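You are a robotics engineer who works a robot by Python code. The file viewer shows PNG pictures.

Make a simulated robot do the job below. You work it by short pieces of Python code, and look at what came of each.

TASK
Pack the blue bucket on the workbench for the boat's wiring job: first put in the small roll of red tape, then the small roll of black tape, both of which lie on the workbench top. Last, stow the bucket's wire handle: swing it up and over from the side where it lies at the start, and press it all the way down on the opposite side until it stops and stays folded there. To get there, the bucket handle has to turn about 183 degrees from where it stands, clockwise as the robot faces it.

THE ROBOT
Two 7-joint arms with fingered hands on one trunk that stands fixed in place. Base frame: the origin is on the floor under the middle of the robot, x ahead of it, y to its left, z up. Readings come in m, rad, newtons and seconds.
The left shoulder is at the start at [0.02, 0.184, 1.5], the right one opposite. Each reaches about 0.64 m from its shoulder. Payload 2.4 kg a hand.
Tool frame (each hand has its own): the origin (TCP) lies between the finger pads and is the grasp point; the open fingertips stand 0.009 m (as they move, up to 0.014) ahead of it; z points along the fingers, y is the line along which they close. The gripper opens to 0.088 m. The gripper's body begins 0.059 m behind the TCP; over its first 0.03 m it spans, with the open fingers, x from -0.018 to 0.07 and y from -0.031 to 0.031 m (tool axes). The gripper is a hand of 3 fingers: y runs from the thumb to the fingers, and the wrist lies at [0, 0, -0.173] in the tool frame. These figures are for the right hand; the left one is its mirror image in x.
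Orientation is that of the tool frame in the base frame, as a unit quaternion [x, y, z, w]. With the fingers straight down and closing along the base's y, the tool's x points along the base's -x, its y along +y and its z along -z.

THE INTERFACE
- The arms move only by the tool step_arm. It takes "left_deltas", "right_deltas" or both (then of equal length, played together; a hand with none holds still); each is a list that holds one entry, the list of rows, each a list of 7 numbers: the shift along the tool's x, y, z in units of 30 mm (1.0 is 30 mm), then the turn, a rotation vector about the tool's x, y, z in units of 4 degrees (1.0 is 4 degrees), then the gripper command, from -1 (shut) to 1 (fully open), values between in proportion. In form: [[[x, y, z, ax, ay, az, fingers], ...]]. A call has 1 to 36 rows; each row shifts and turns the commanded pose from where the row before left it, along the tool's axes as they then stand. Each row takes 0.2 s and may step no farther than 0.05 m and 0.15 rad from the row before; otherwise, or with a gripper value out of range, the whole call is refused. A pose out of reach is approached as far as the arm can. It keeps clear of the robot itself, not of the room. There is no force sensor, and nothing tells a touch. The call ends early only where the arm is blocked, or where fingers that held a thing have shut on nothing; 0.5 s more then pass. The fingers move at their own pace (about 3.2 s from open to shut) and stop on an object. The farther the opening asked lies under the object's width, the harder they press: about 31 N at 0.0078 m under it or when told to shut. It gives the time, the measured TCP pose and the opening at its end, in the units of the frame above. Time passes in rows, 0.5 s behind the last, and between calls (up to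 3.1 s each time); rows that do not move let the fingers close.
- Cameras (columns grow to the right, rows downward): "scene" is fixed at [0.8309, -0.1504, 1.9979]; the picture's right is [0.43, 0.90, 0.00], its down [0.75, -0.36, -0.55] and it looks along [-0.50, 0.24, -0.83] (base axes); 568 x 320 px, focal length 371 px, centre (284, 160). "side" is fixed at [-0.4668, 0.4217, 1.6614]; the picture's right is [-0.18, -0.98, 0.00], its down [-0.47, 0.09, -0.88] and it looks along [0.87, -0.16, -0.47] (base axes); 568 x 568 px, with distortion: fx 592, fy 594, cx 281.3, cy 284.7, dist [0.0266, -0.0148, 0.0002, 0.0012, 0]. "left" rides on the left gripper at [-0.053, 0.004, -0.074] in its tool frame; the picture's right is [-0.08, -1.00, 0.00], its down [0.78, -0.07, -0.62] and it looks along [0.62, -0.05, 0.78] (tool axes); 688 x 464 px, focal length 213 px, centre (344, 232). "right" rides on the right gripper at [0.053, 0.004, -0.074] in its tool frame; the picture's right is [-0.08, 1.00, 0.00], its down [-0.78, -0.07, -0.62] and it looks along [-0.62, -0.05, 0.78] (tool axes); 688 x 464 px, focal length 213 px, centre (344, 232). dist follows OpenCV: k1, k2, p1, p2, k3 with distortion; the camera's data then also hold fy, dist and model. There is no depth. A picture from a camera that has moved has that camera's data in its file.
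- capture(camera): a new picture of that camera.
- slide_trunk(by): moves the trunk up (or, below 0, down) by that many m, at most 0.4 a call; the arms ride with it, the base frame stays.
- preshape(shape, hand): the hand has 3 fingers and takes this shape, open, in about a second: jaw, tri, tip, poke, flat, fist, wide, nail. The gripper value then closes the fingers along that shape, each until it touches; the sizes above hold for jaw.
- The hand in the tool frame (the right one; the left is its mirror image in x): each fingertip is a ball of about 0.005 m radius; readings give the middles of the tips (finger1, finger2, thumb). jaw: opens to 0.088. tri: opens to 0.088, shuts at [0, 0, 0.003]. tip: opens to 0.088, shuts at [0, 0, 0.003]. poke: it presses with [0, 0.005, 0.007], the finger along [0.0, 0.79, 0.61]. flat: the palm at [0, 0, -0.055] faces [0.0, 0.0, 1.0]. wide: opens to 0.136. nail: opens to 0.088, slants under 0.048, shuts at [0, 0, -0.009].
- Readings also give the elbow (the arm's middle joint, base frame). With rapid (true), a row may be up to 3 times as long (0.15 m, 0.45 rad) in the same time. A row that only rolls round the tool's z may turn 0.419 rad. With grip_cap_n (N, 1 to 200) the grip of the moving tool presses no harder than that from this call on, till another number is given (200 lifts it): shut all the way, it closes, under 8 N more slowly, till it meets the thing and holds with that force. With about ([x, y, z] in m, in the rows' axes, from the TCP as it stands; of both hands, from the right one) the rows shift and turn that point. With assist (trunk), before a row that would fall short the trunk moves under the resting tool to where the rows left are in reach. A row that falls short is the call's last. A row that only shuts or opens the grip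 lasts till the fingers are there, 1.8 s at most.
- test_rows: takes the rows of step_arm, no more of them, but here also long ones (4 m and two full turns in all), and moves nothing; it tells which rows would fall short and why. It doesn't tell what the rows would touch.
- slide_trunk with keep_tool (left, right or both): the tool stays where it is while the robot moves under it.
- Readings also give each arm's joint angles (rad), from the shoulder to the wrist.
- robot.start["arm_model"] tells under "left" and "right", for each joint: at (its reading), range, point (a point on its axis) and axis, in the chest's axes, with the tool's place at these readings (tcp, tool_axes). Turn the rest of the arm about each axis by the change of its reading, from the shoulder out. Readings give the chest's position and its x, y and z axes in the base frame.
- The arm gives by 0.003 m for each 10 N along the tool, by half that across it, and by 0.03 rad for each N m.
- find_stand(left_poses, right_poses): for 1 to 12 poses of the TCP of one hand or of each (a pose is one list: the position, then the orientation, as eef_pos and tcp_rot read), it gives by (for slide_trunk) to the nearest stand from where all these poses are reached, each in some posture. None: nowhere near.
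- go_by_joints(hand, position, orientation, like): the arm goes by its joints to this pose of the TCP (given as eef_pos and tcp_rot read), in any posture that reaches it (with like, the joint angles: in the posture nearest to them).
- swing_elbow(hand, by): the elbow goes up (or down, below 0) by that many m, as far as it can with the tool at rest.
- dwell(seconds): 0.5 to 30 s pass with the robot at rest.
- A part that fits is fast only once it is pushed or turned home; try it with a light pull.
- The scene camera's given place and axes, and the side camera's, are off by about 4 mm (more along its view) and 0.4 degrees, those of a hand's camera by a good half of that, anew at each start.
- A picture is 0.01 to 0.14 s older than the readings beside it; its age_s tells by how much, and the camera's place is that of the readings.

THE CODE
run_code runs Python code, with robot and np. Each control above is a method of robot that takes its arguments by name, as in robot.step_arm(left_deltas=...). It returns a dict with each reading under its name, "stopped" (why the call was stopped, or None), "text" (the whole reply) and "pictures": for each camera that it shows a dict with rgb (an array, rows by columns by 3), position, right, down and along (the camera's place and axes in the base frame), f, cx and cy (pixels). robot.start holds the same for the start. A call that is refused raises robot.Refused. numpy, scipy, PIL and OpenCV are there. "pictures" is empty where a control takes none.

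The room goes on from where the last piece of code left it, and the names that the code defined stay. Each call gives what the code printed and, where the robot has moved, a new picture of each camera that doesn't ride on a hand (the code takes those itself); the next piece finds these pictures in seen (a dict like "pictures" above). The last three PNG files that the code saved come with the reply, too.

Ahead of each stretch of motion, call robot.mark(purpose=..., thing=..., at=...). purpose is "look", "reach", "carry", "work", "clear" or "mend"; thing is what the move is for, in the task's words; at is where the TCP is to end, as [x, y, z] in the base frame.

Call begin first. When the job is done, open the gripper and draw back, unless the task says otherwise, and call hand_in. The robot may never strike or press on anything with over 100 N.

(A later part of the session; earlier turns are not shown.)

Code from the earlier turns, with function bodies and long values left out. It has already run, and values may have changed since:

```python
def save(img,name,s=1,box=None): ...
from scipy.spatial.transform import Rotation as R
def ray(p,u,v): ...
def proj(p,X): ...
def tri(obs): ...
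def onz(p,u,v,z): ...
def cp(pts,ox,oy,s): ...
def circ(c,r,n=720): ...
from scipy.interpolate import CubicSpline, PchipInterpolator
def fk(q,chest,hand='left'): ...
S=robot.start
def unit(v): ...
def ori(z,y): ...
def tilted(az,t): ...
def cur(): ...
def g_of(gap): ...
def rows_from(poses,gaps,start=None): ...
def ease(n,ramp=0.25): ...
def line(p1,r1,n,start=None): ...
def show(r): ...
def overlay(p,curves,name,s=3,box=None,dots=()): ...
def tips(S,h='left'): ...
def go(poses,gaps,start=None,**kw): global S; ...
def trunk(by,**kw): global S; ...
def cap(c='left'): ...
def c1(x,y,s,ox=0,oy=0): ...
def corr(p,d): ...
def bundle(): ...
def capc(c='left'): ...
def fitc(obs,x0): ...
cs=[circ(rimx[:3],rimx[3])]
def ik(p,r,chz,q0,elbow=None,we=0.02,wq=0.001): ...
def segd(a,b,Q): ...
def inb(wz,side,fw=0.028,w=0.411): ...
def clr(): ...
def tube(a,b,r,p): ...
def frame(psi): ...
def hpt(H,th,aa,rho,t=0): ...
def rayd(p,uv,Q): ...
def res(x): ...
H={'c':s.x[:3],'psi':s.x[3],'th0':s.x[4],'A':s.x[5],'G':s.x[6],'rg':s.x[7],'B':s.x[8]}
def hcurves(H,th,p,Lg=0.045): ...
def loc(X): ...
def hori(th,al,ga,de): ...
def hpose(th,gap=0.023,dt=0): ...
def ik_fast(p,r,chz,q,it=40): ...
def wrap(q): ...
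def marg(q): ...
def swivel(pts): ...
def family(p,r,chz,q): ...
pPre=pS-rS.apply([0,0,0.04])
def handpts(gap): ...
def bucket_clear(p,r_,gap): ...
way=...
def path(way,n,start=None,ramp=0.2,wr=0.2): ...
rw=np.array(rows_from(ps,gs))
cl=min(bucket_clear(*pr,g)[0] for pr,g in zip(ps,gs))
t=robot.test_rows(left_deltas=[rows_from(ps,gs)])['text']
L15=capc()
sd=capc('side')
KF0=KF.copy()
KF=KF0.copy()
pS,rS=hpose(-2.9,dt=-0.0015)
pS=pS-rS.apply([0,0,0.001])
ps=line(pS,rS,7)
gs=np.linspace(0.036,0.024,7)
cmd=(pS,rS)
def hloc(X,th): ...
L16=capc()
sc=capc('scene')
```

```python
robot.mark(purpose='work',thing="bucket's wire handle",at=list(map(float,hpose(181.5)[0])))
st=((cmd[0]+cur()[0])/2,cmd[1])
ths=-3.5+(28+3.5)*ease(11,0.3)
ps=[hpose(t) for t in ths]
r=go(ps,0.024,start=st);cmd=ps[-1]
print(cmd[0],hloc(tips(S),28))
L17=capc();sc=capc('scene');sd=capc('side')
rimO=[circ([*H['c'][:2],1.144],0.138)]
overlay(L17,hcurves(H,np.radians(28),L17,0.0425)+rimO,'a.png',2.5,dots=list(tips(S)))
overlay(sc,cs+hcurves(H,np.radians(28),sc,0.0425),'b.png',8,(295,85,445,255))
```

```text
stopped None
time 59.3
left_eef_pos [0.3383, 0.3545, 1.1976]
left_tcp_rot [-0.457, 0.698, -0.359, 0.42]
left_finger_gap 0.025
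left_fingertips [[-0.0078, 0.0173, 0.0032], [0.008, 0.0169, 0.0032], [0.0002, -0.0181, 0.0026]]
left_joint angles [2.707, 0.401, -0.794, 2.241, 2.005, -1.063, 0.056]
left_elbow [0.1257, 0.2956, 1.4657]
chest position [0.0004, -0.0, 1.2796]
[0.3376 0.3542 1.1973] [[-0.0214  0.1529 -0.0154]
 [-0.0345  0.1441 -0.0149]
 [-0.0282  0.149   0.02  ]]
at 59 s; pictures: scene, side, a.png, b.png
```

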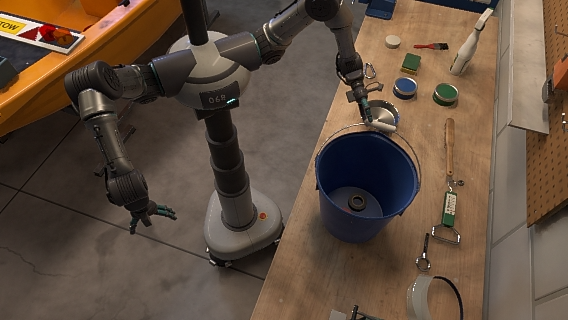

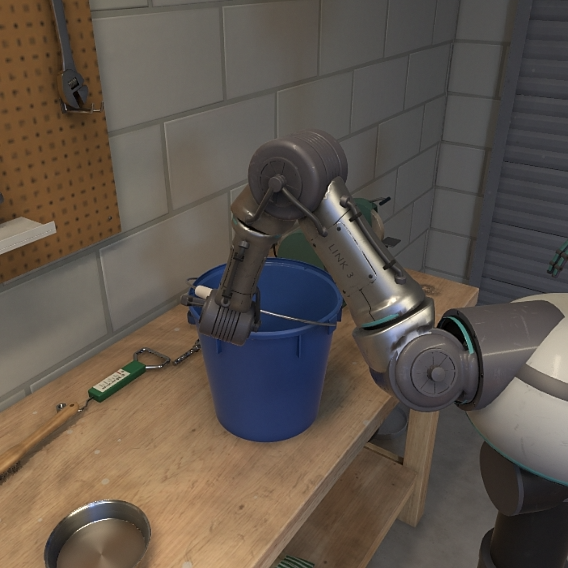

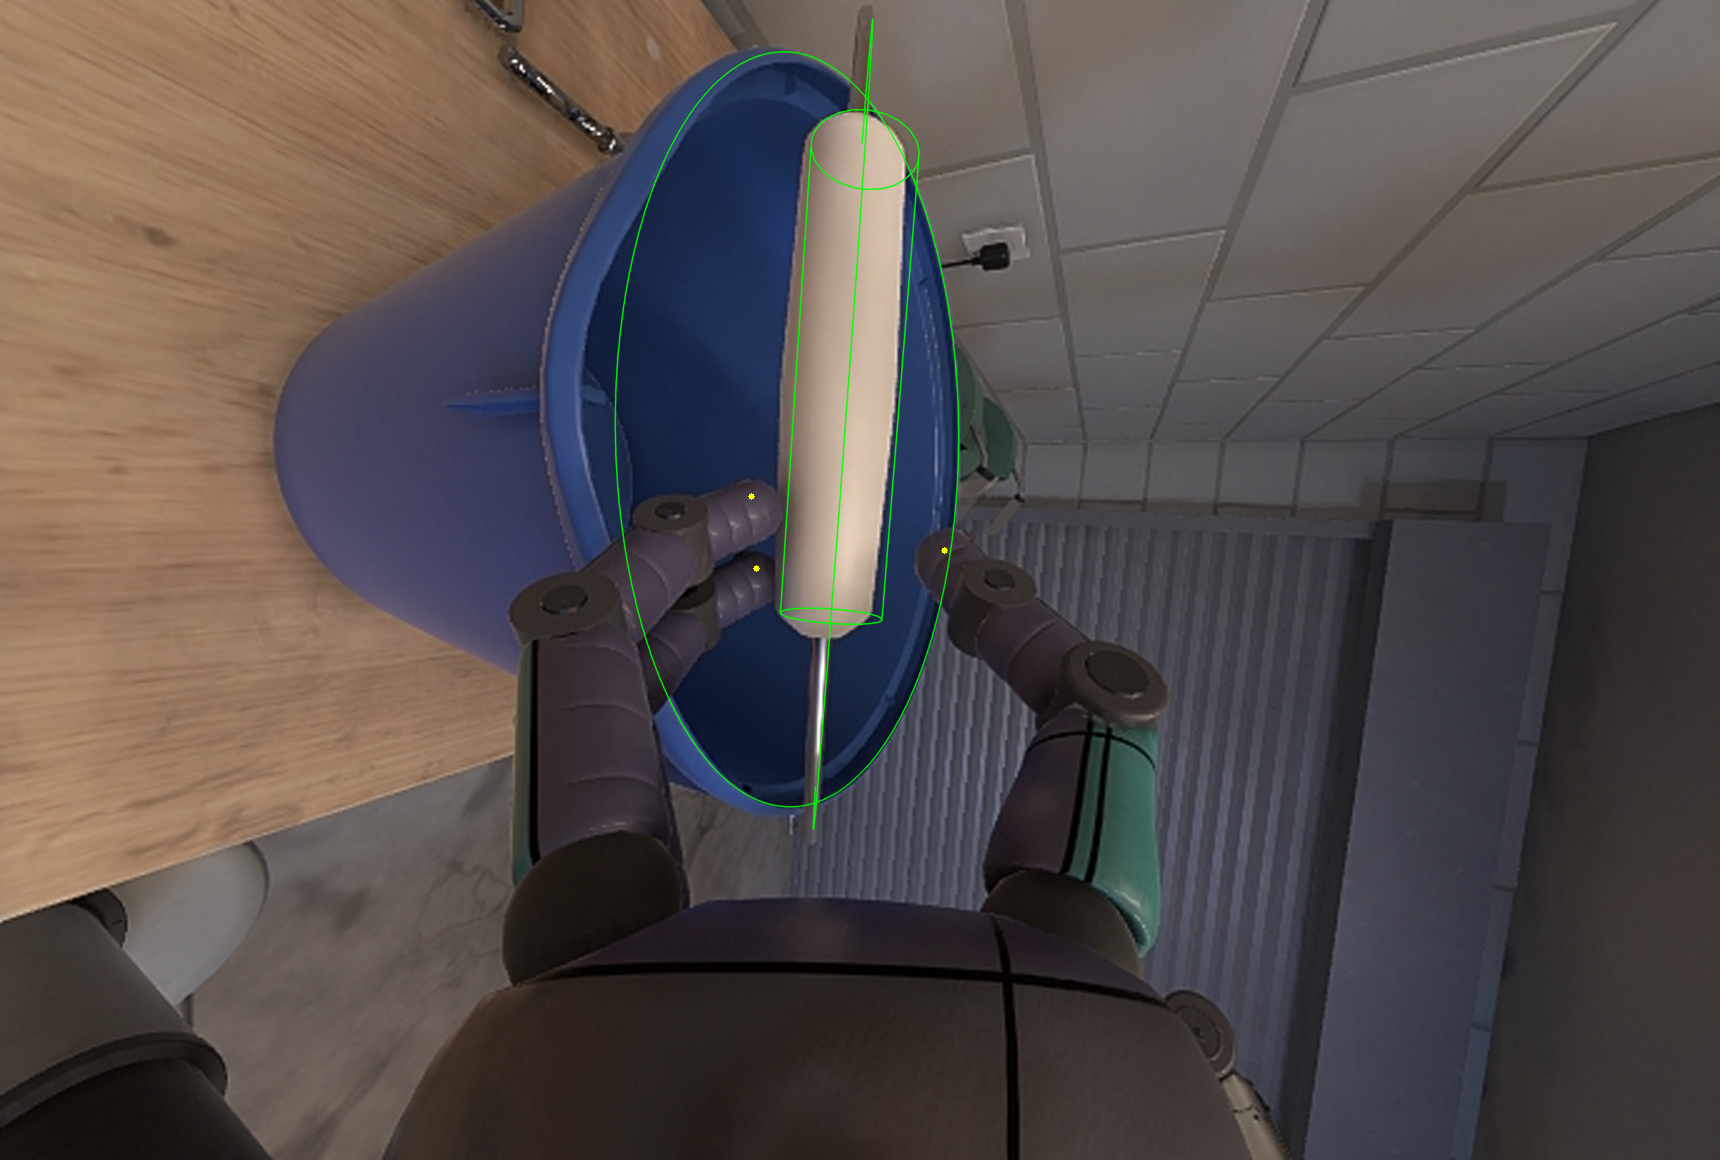

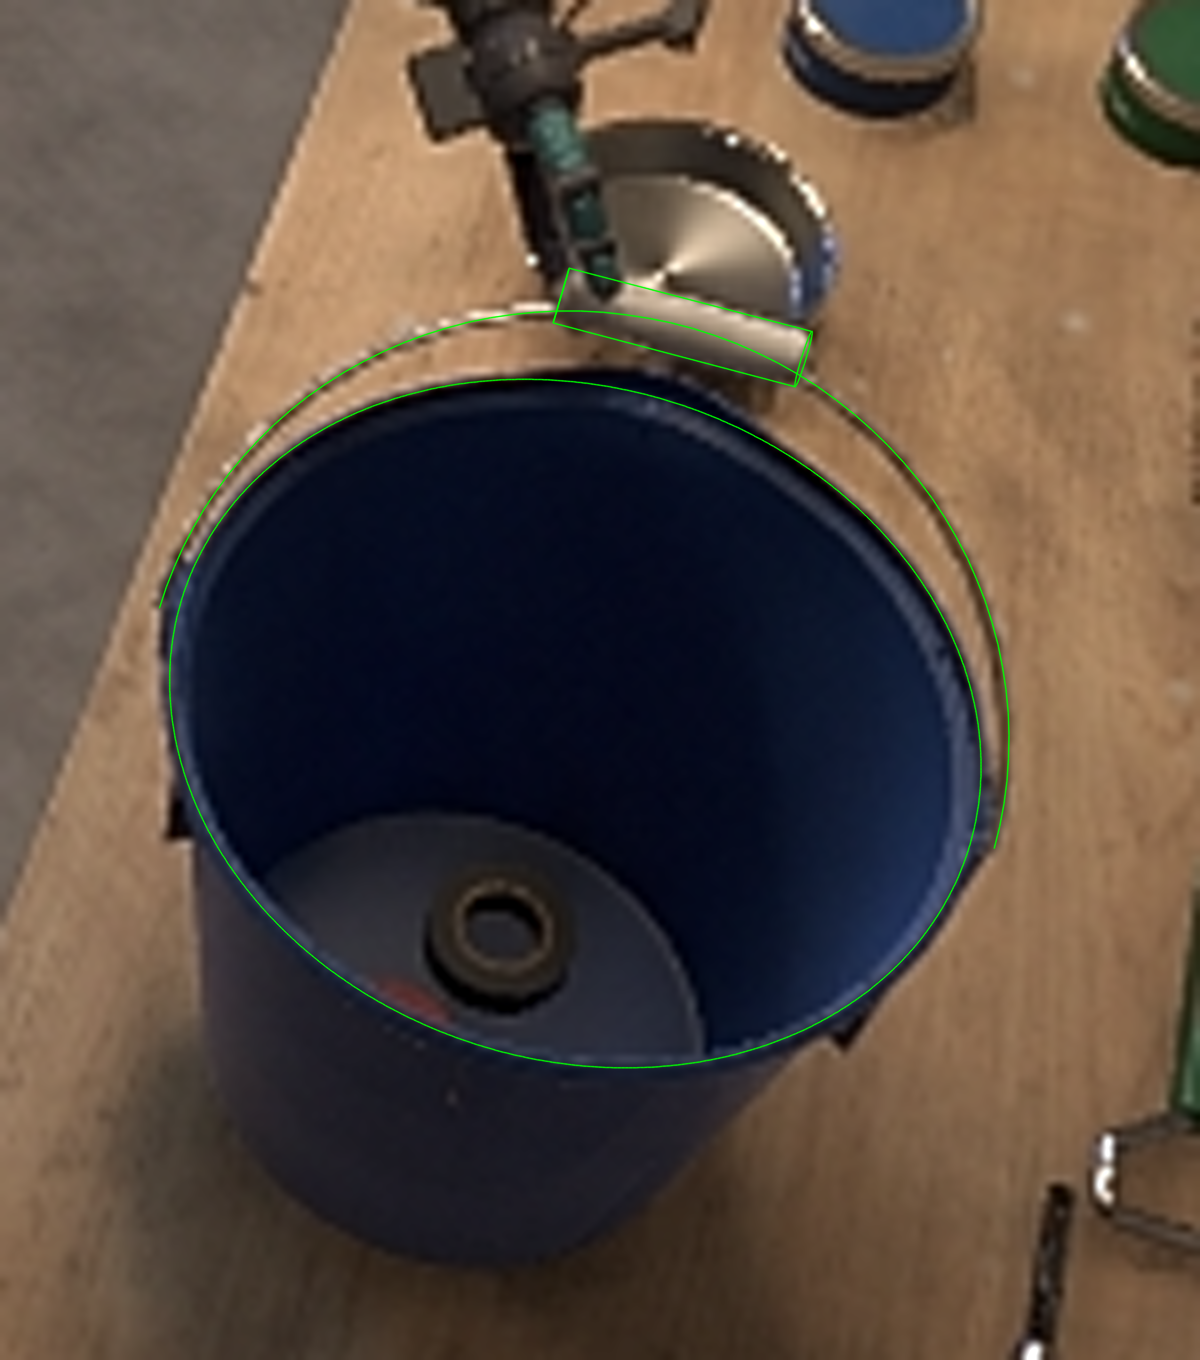

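```python
thA=28+(88-28)*ease(16,0.2);thB=88+(160-88)*ease(17,0.2)
for da in (-4,-2,0,2,4,6,8,10):
    KF=KF0.copy();KF[2,1]+=da;KF[3,1]+=da*.5;kf=PchipInterpolator(KF[:,0],KF[:,1:])
    ps=[hpose(t) for t in np.r_[thA,thB,171,183]]
    print(da,robot.test_rows(left_deltas=[rows_from(ps,0.024,cmd)])['text'].split('\n')[0][:190])
```

```text
-4 left hand would fall short: row 12, 13, 14, 15, 16, 17, 18, 19, 20, 21, 22, 23, 24, 25, 26, 27, 28, 29, 30, 31 (row 12: joint 2, 5 at its end (1 is at the shoulder); short by 0.004 m and 0.0
-2 left hand would fall short: row 13, 14, 15, 16, 17, 18, 19, 20, 21, 22, 23, 24, 25, 26, 27 (row 13: joint 2, 5 at its end (1 is at the shoulder); short by 0.008 m and 0.052 rad; another post
0 every row is in reach
2 every row is in reach
4 every row is in reach
6 left hand would fall short: row 19, 20, 21, 22, 23, 24, 25, 26, 27, 28, 29 (row 19: joint 2, 7 at its end (1 is at the shoulder); short by 0.012 m and 0.105 rad; another posture of the arm r
8 left hand would fall short: row 19, 20, 21, 22, 23, 24, 25, 26, 27 (row 19: joint 2, 7 at its end (1 is at the shoulder); short by 0.005 m and 0.035 rad; another posture of the arm reaches t
10 left hand would fall short: row 20, 21, 22, 23, 24, 25, 26 (row 20: joint 2, 7 at its end (1 is at the shoulder); short by 0.007 m and 0.052 rad; another posture of the arm reaches the last
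at 59 s; pictures: scene, side
```

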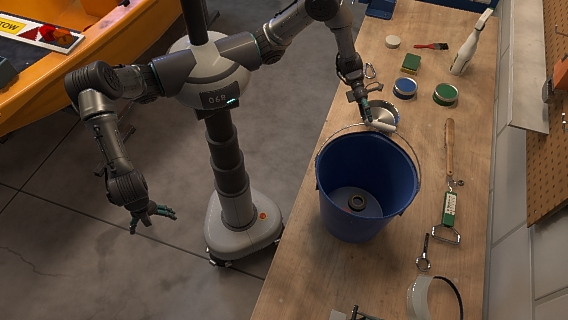

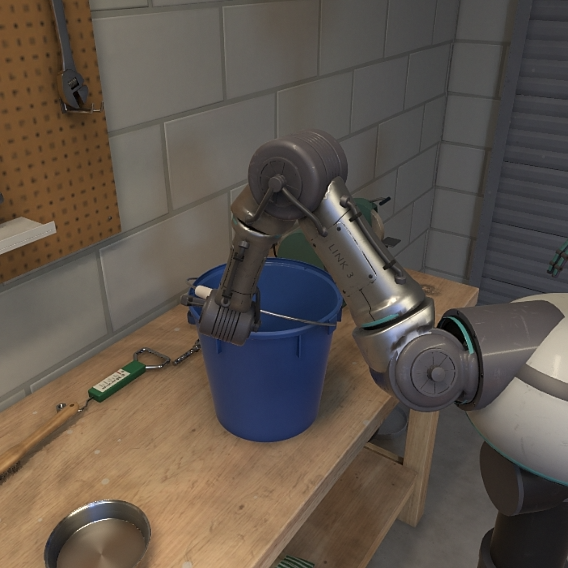

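```python
KF=KF0.copy();KF[2,1]+=2;KF[3,1]+=1;kf=PchipInterpolator(KF[:,0],KF[:,1:])
ps=[hpose(t) for t in thA]
r=go(ps,0.024,start=cmd);cmd=ps[-1]
def look(th,name='a.png'):
    global Lc,sc,sd
    print('cmd',cmd[0],'tips in handle frame',hloc(tips(S),th))
    Lc=capc();sc=capc('scene');sd=capc('side')
    overlay(Lc,hcurves(H,np.radians(th),Lc,0.0425)+rimO,'a.png',2.5,dots=list(tips(S)))
    overlay(sc,cs+hcurves(H,np.radians(th),sc,0.0425),'b.png',7,(270,85,445,255))
    overlay(sd,cs+hcurves(H,np.radians(th),sd,0.0425),'c.png',5,(160,190,410,460))
look(88)
```

```text
stopped None
time 62.8
left_eef_pos [0.432, 0.2638, 1.273]
left_tcp_rot [-0.335, 0.811, 0.159, 0.453]
left_finger_gap 0.0249
left_fingertips [[-0.0078, 0.0173, 0.0032], [0.0081, 0.0182, 0.0025], [0.0002, -0.0181, 0.0026]]
left_joint angles [2.73, -0.218, -0.105, 1.869, 1.798, 0.435, 0.445]
left_elbow [0.1384, 0.1366, 1.4801]
chest position [0.0004, -0.0002, 1.2793]
cmd [0.4322 0.2644 1.2726] tips in handle frame [[-0.0207  0.1527 -0.0142]
 [-0.0298  0.1397 -0.0152]
 [-0.0266  0.1467  0.0211]]
at 63 s; pictures: scene, side, a.png, b.png, c.png
```

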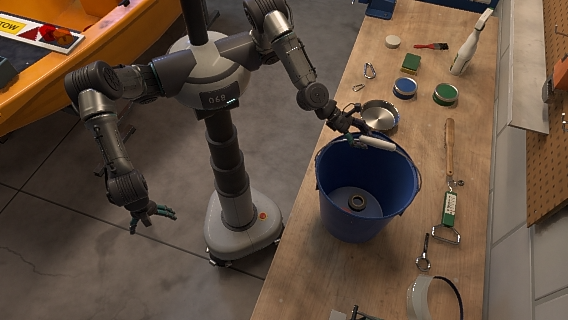

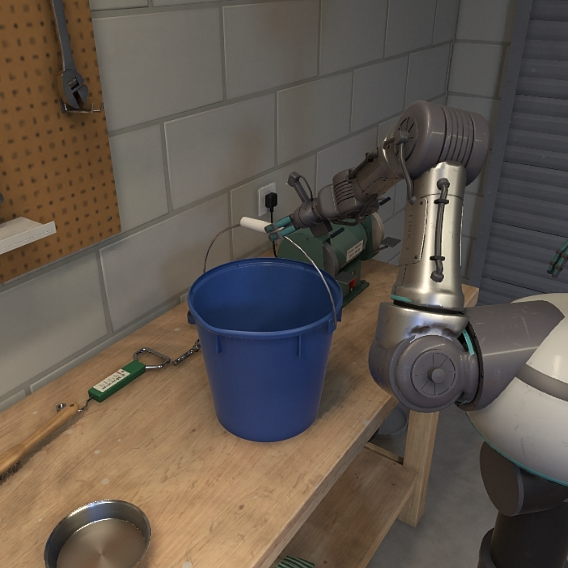

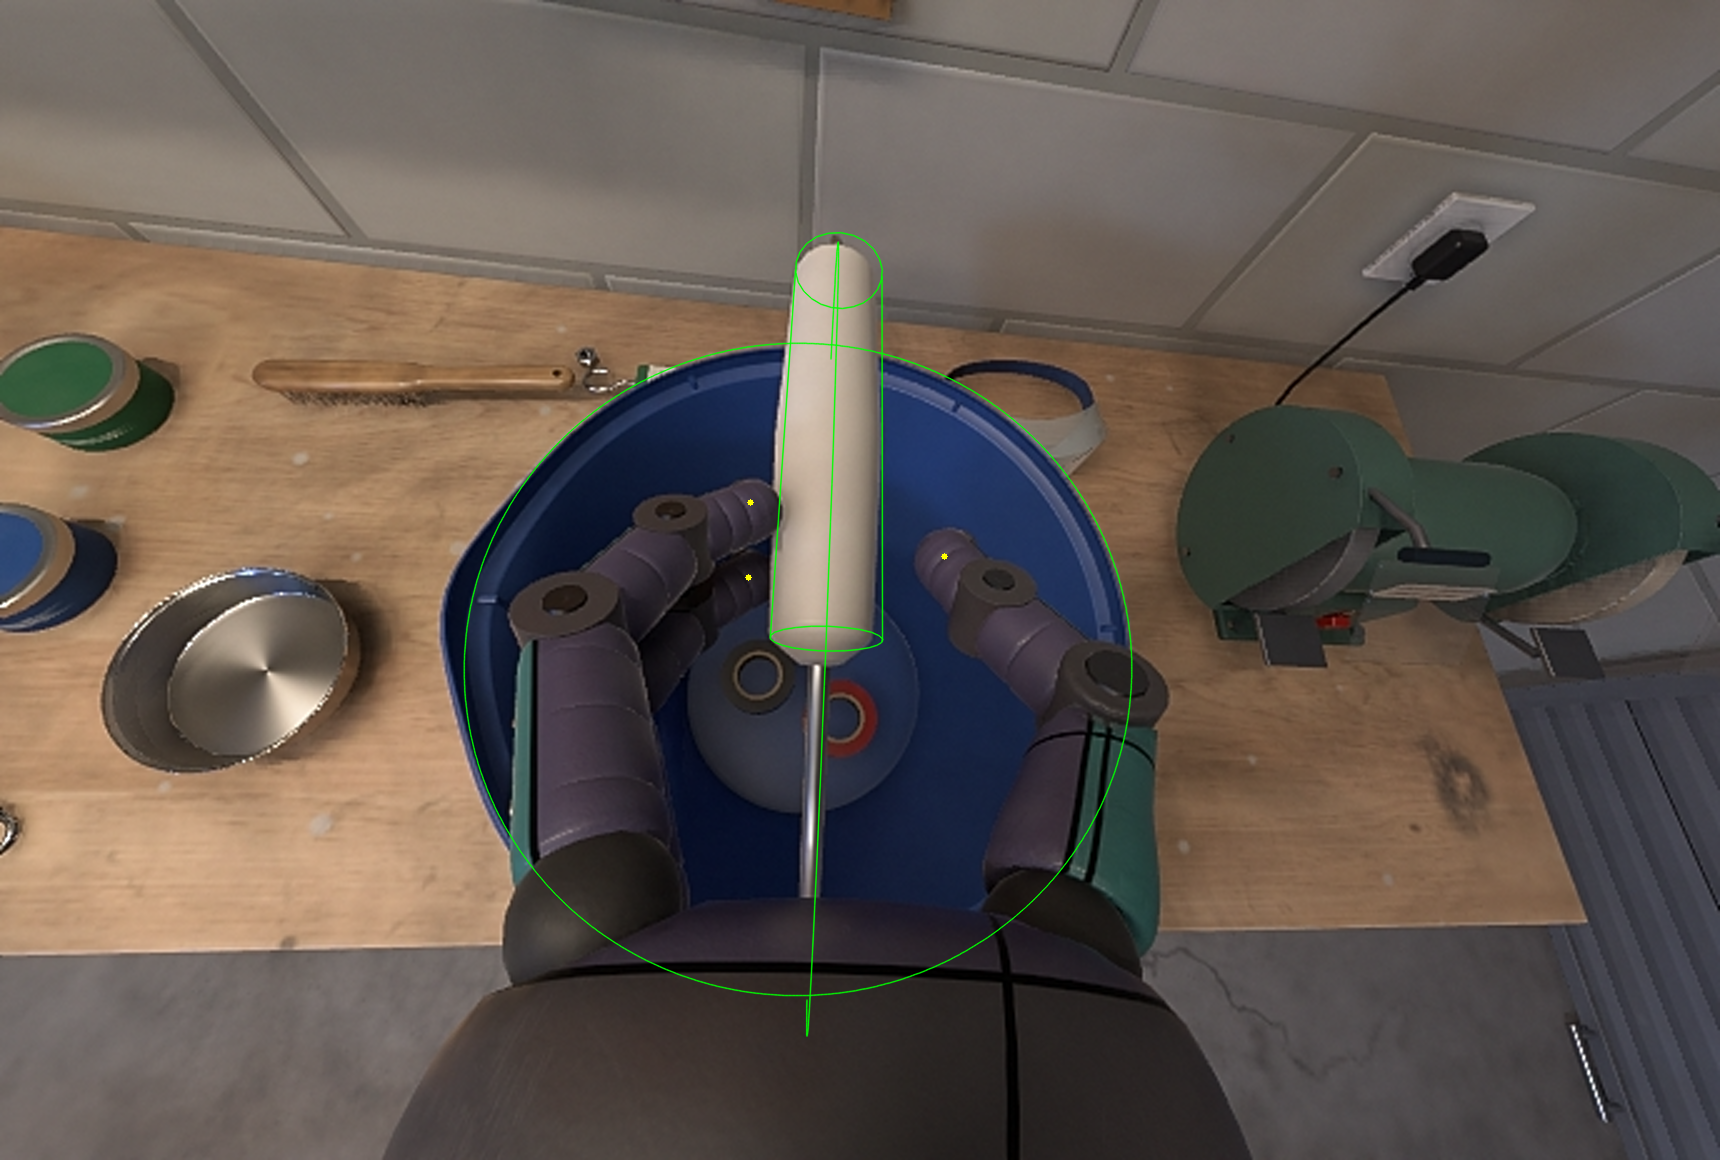

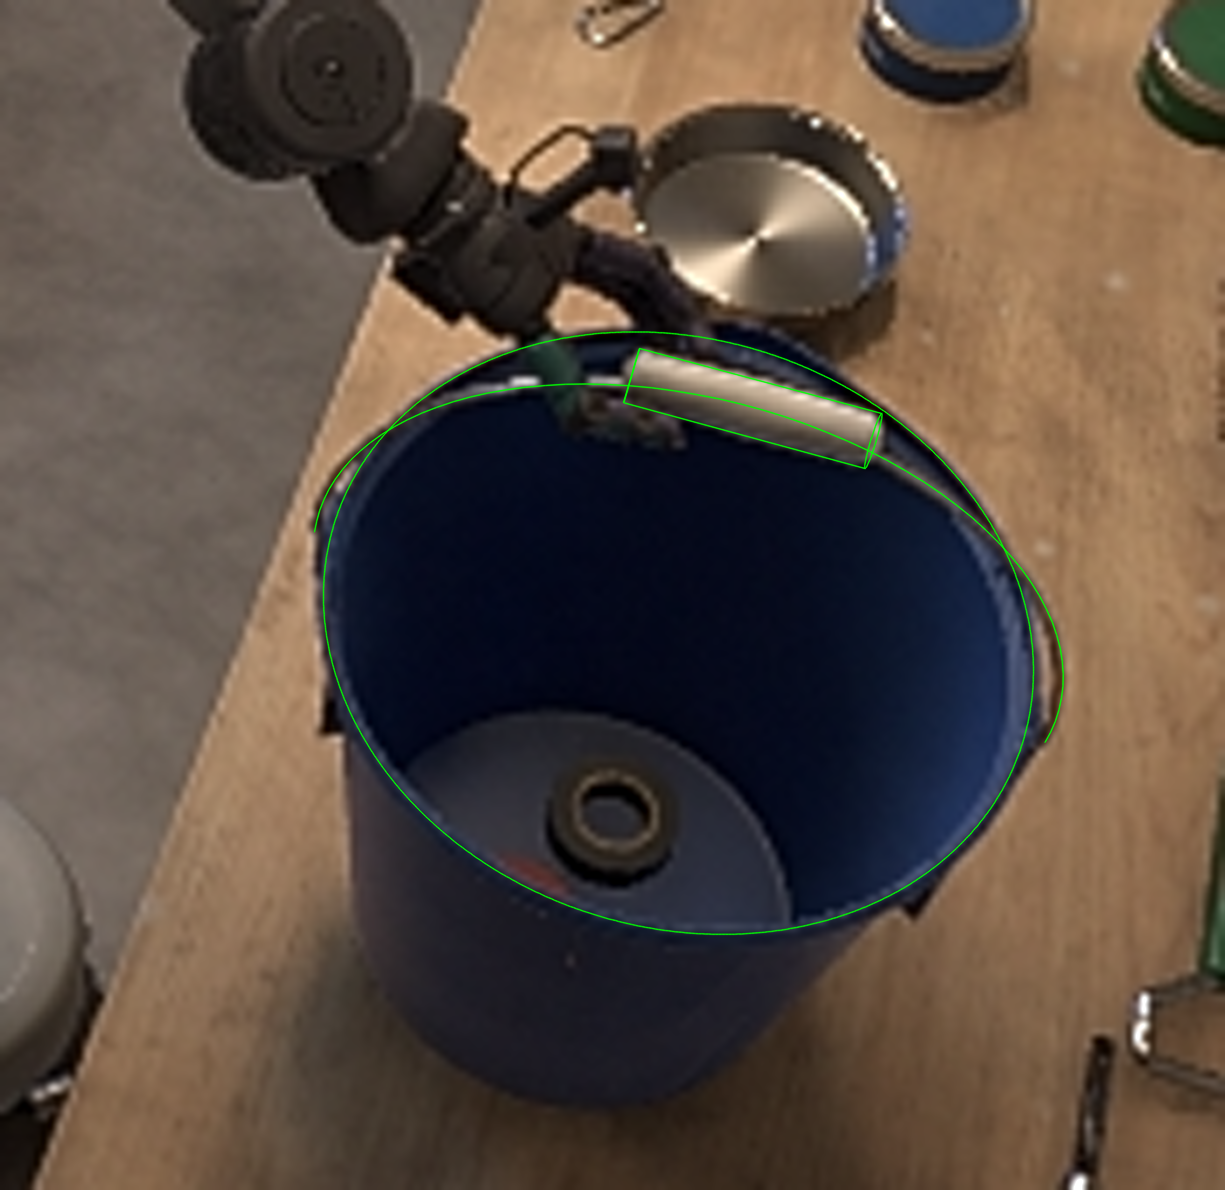

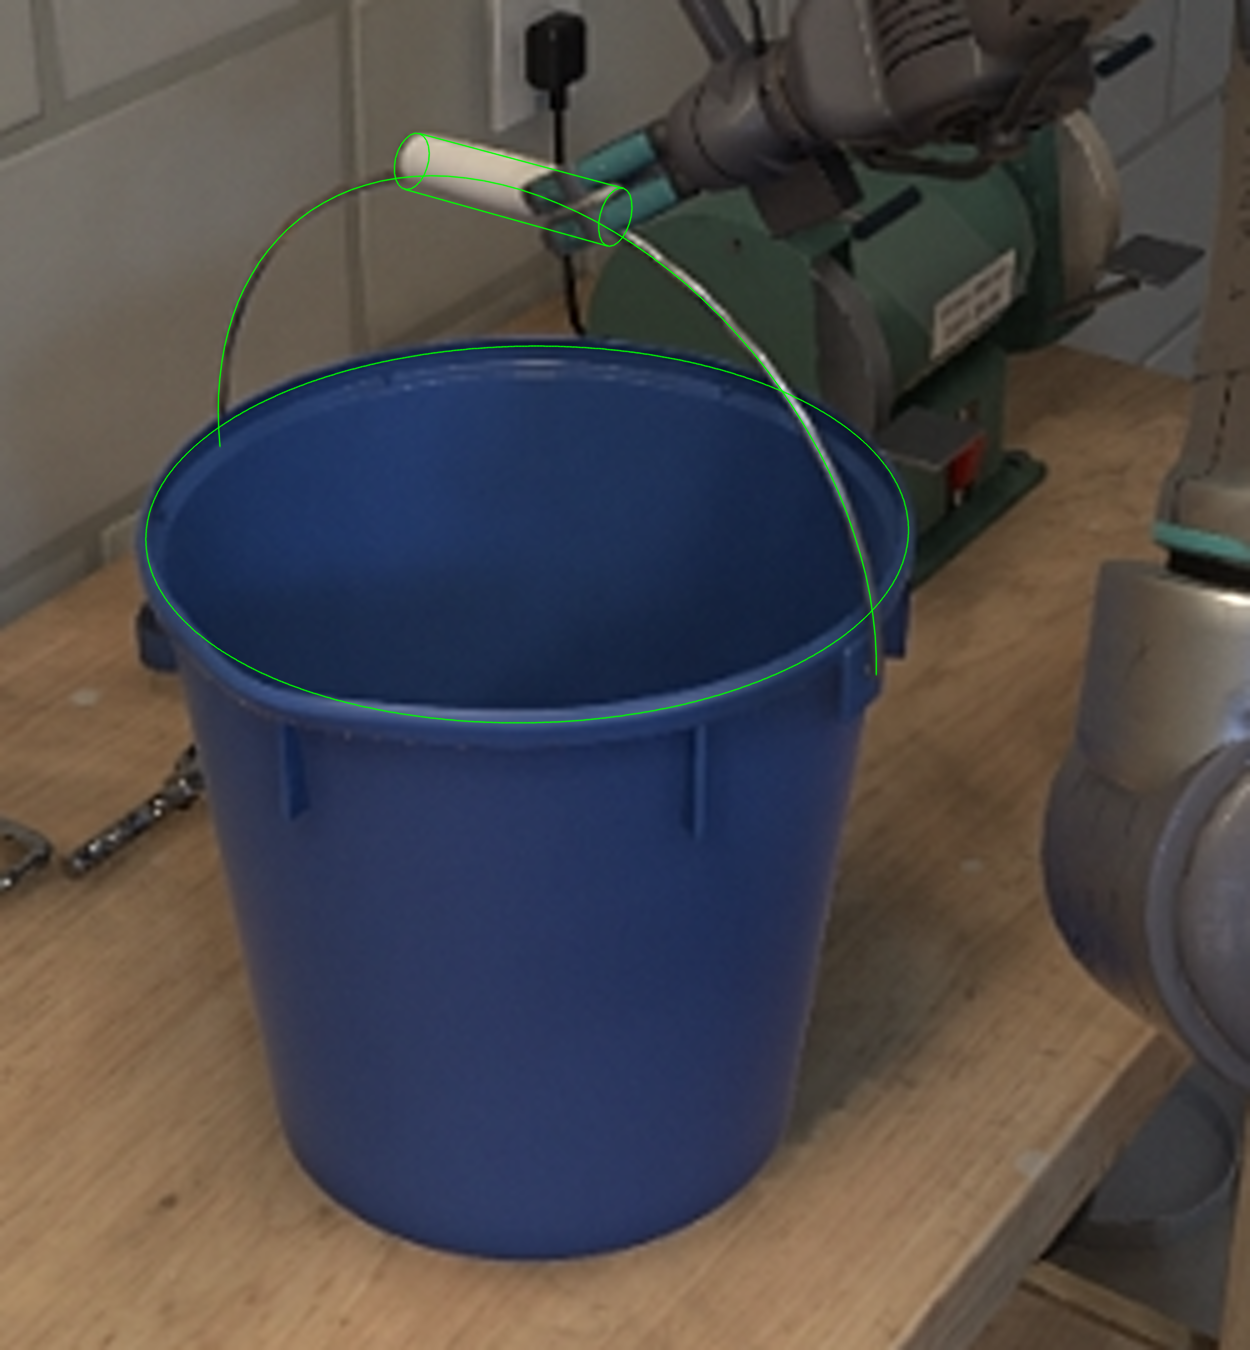

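```python
ps=[hpose(t) for t in thB]
t=robot.test_rows(left_deltas=[rows_from(ps+[hpose(x) for x in (166,172,178,184)],0.024,cmd)])['text'];print(t)
if t.startswith('every'):
    r=go(ps,0.024,start=cmd);cmd=ps[-1]
    look(160)
```

```text
every row is in reach
left fingertips at the last pose, as now bent (base frame): [[0.55, 0.149, 1.128], [0.54, 0.16, 1.133], [0.535, 0.156, 1.096]]
stopped None
time 66.7
left_eef_pos [0.5318, 0.1588, 1.1756]
left_tcp_rot [0.249, 0.722, 0.562, 0.318]
left_finger_gap 0.0245
left_fingertips [[-0.0078, 0.0173, 0.0032], [0.0081, 0.0182, 0.0025], [0.0002, -0.0181, 0.0026]]
left_joint angles [1.923, -0.204, 0.321, 1.14, 1.15, 1.225, -0.635]
left_elbow [0.2492, 0.1285, 1.3363]
chest position [0.0013, 0.0, 1.282]
cmd [0.5321 0.1596 1.1745] tips in handle frame [[-0.0266  0.162  -0.0138]
 [-0.0266  0.1465 -0.0174]
 [-0.0331  0.148   0.0191]]
at 67 s; pictures: scene, side, a.png, b.png, c.png
```

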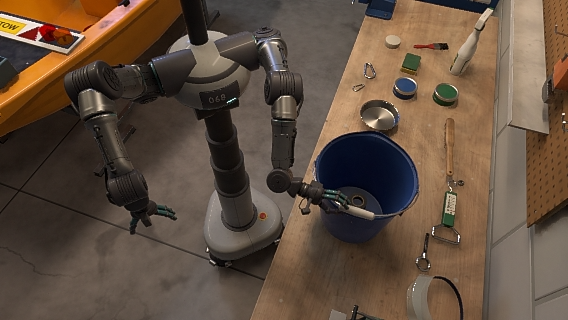

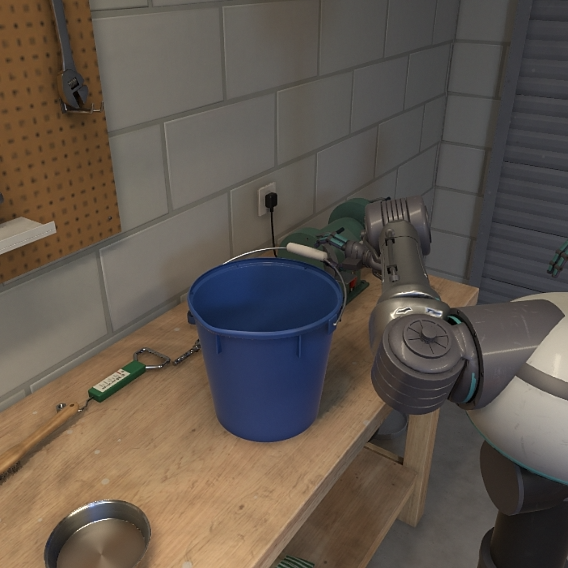

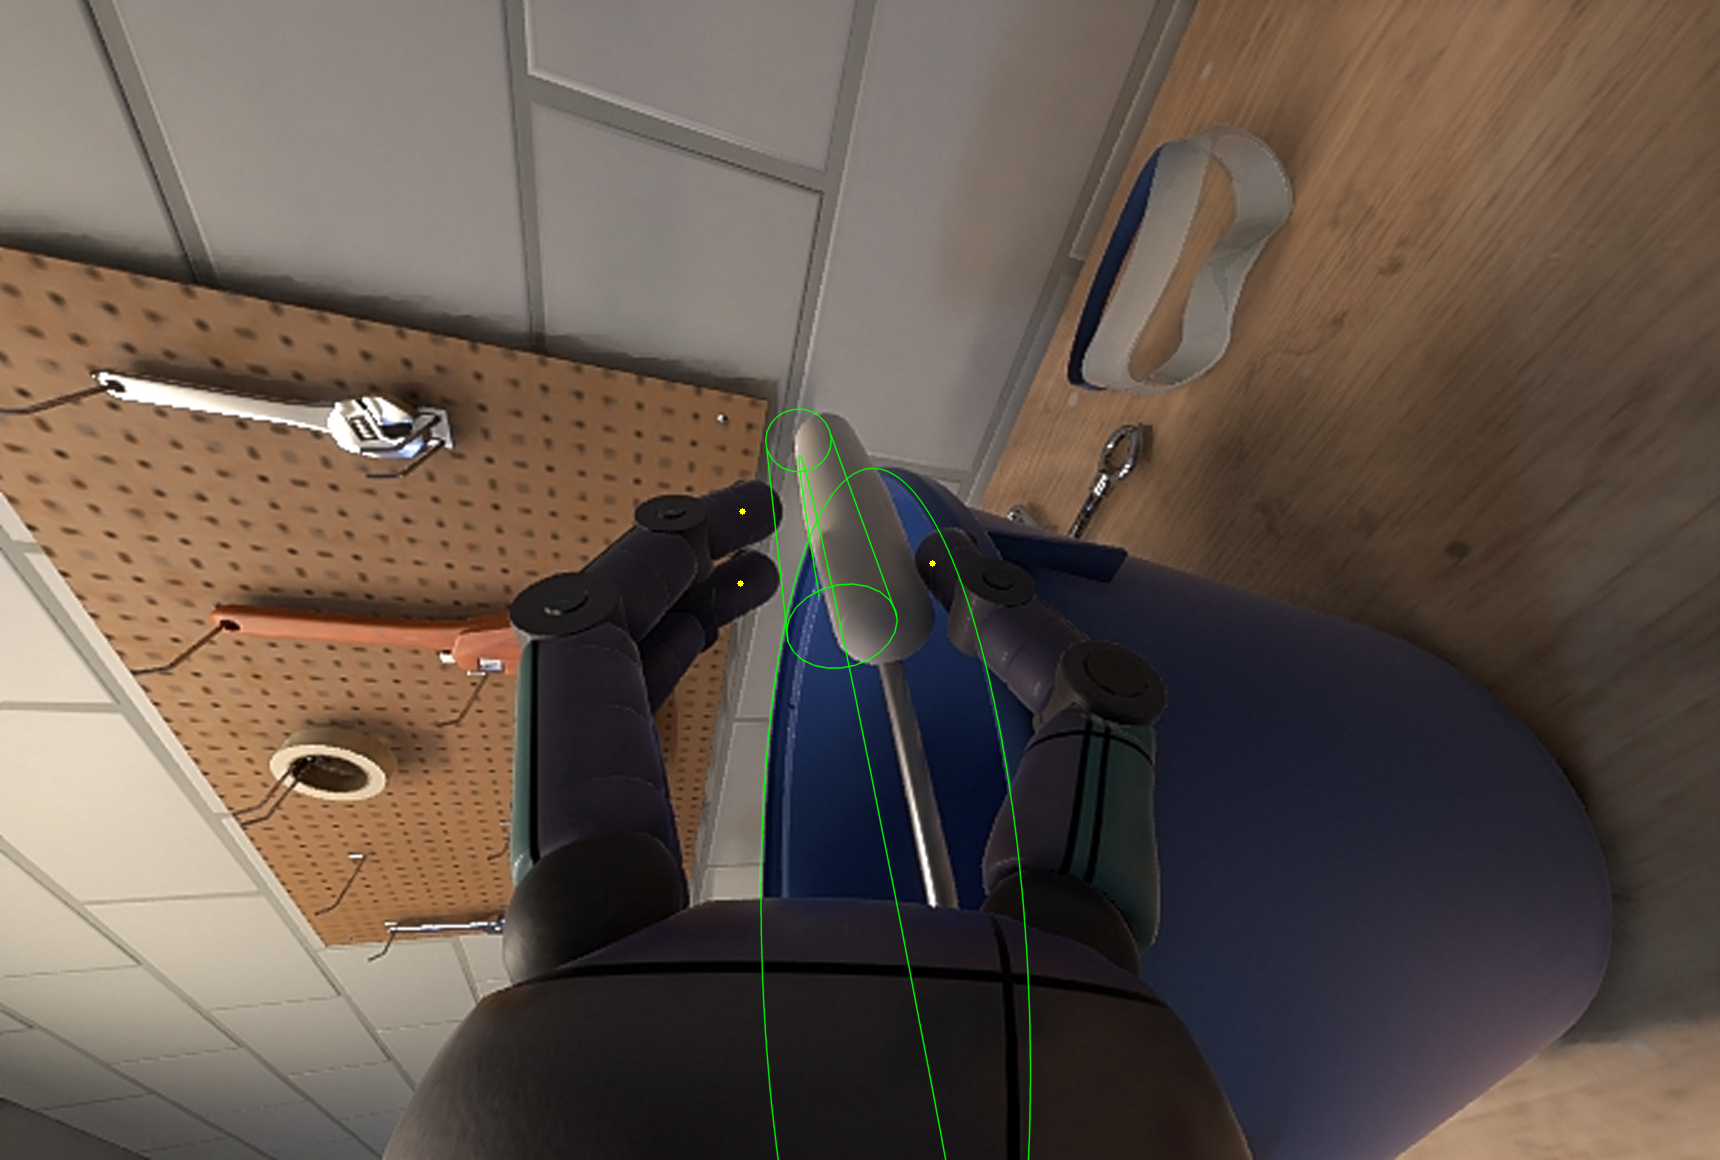

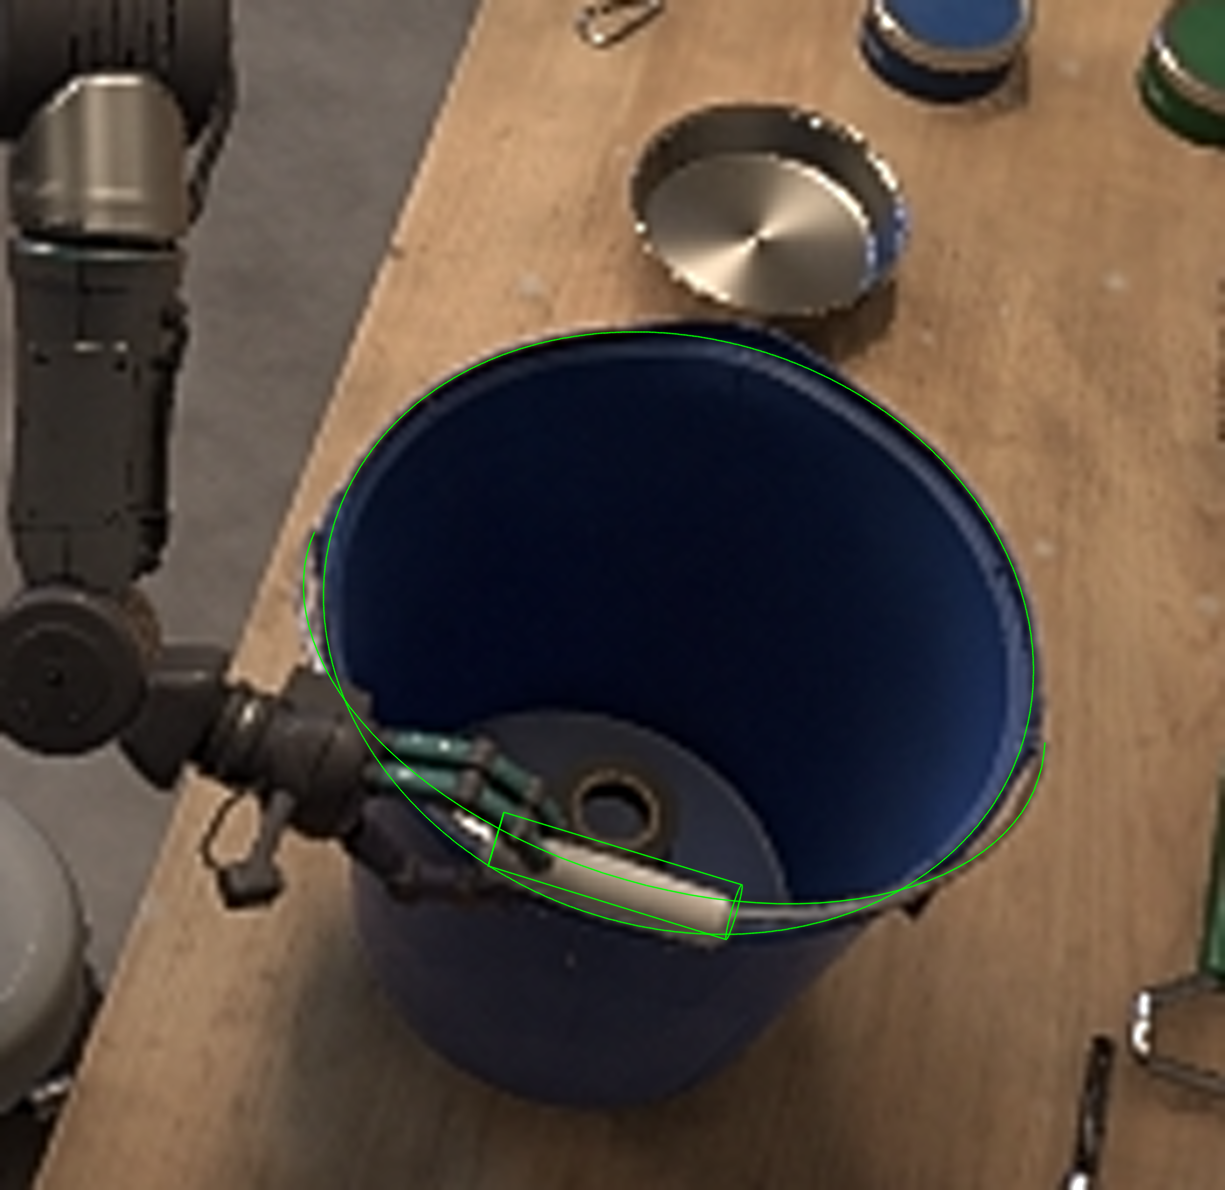

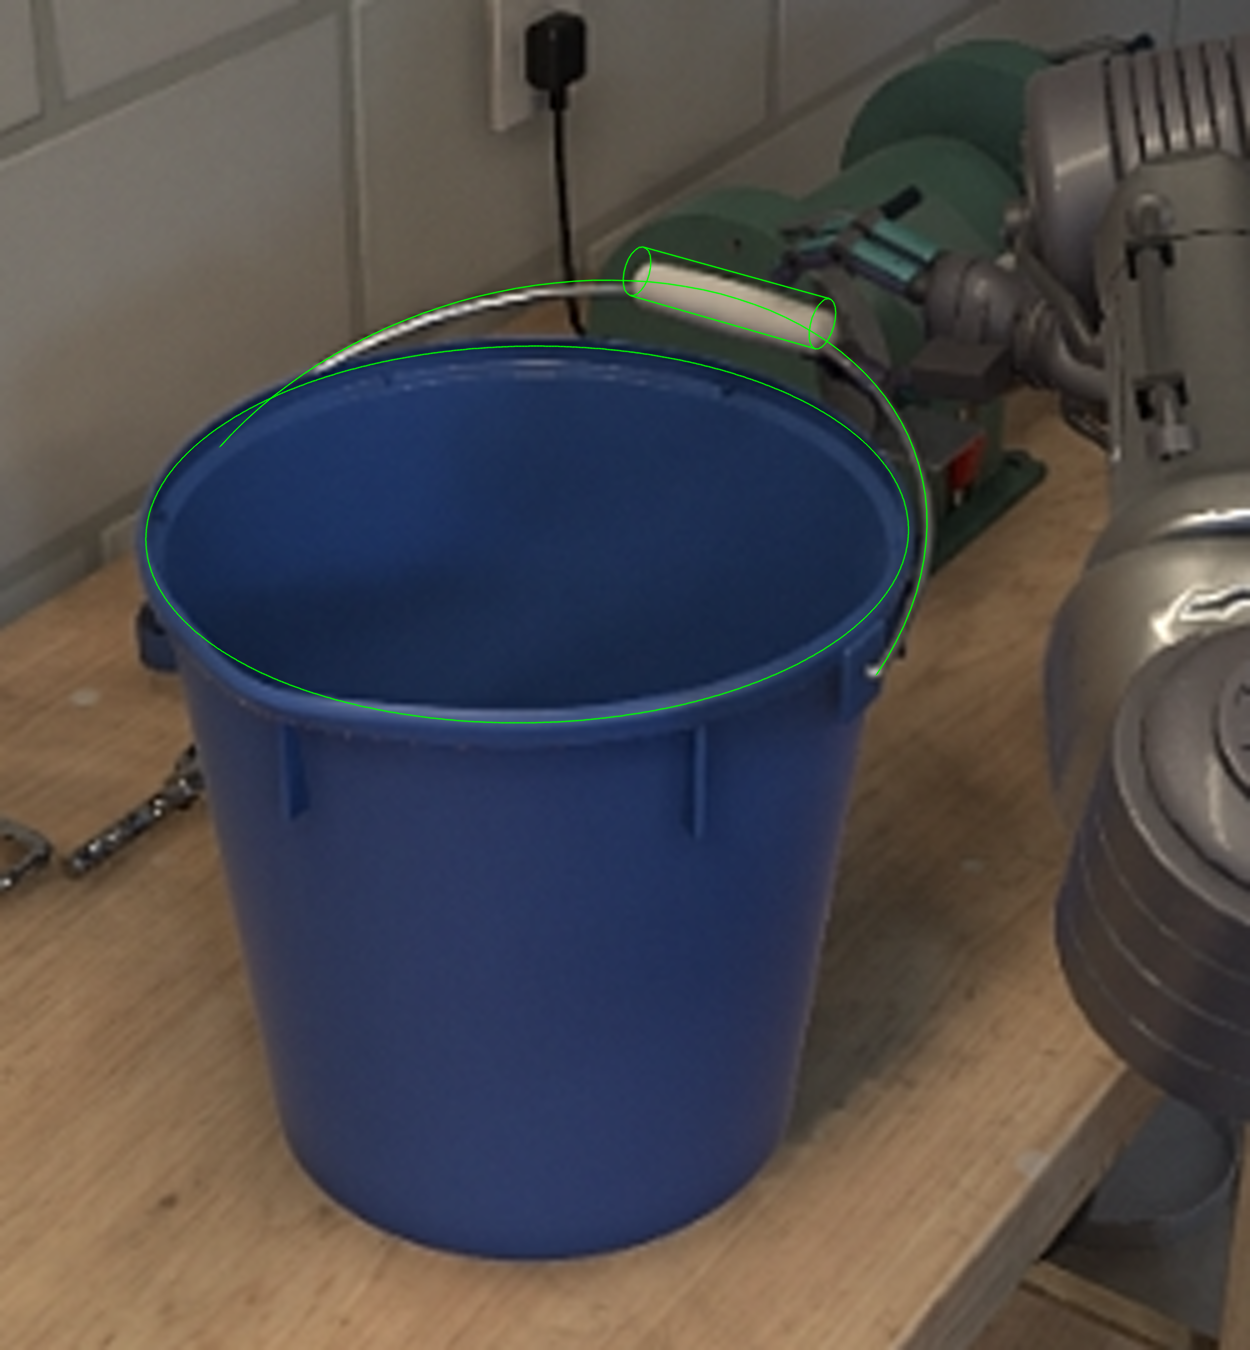

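```python
ps=[hpose(t) for t in 160+21.5*ease(9,0.3)]
r=go(ps,0.024,start=cmd);cmd=ps[-1]
look(182.9)
```

```text
stopped None
time 68.8
left_eef_pos [0.54, 0.1524, 1.1206]
left_tcp_rot [0.369, 0.671, 0.612, 0.196]
left_finger_gap 0.0238
left_fingertips [[-0.0078, 0.0173, 0.0032], [0.0081, 0.0182, 0.0025], [0.0002, -0.0181, 0.0026]]
left_joint angles [1.667, -0.267, 0.255, 0.836, 1.189, 1.216, -1.061]
left_elbow [0.2496, 0.1192, 1.2769]
chest position [0.0012, 0.0001, 1.2819]
cmd [0.5379 0.154  1.119 ] tips in handle frame [[-0.0258  0.1633 -0.0187]
 [-0.0253  0.1477 -0.0219]
 [-0.0317  0.1502  0.0146]]
at 69 s; pictures: scene, side, a.png, b.png, c.png
```

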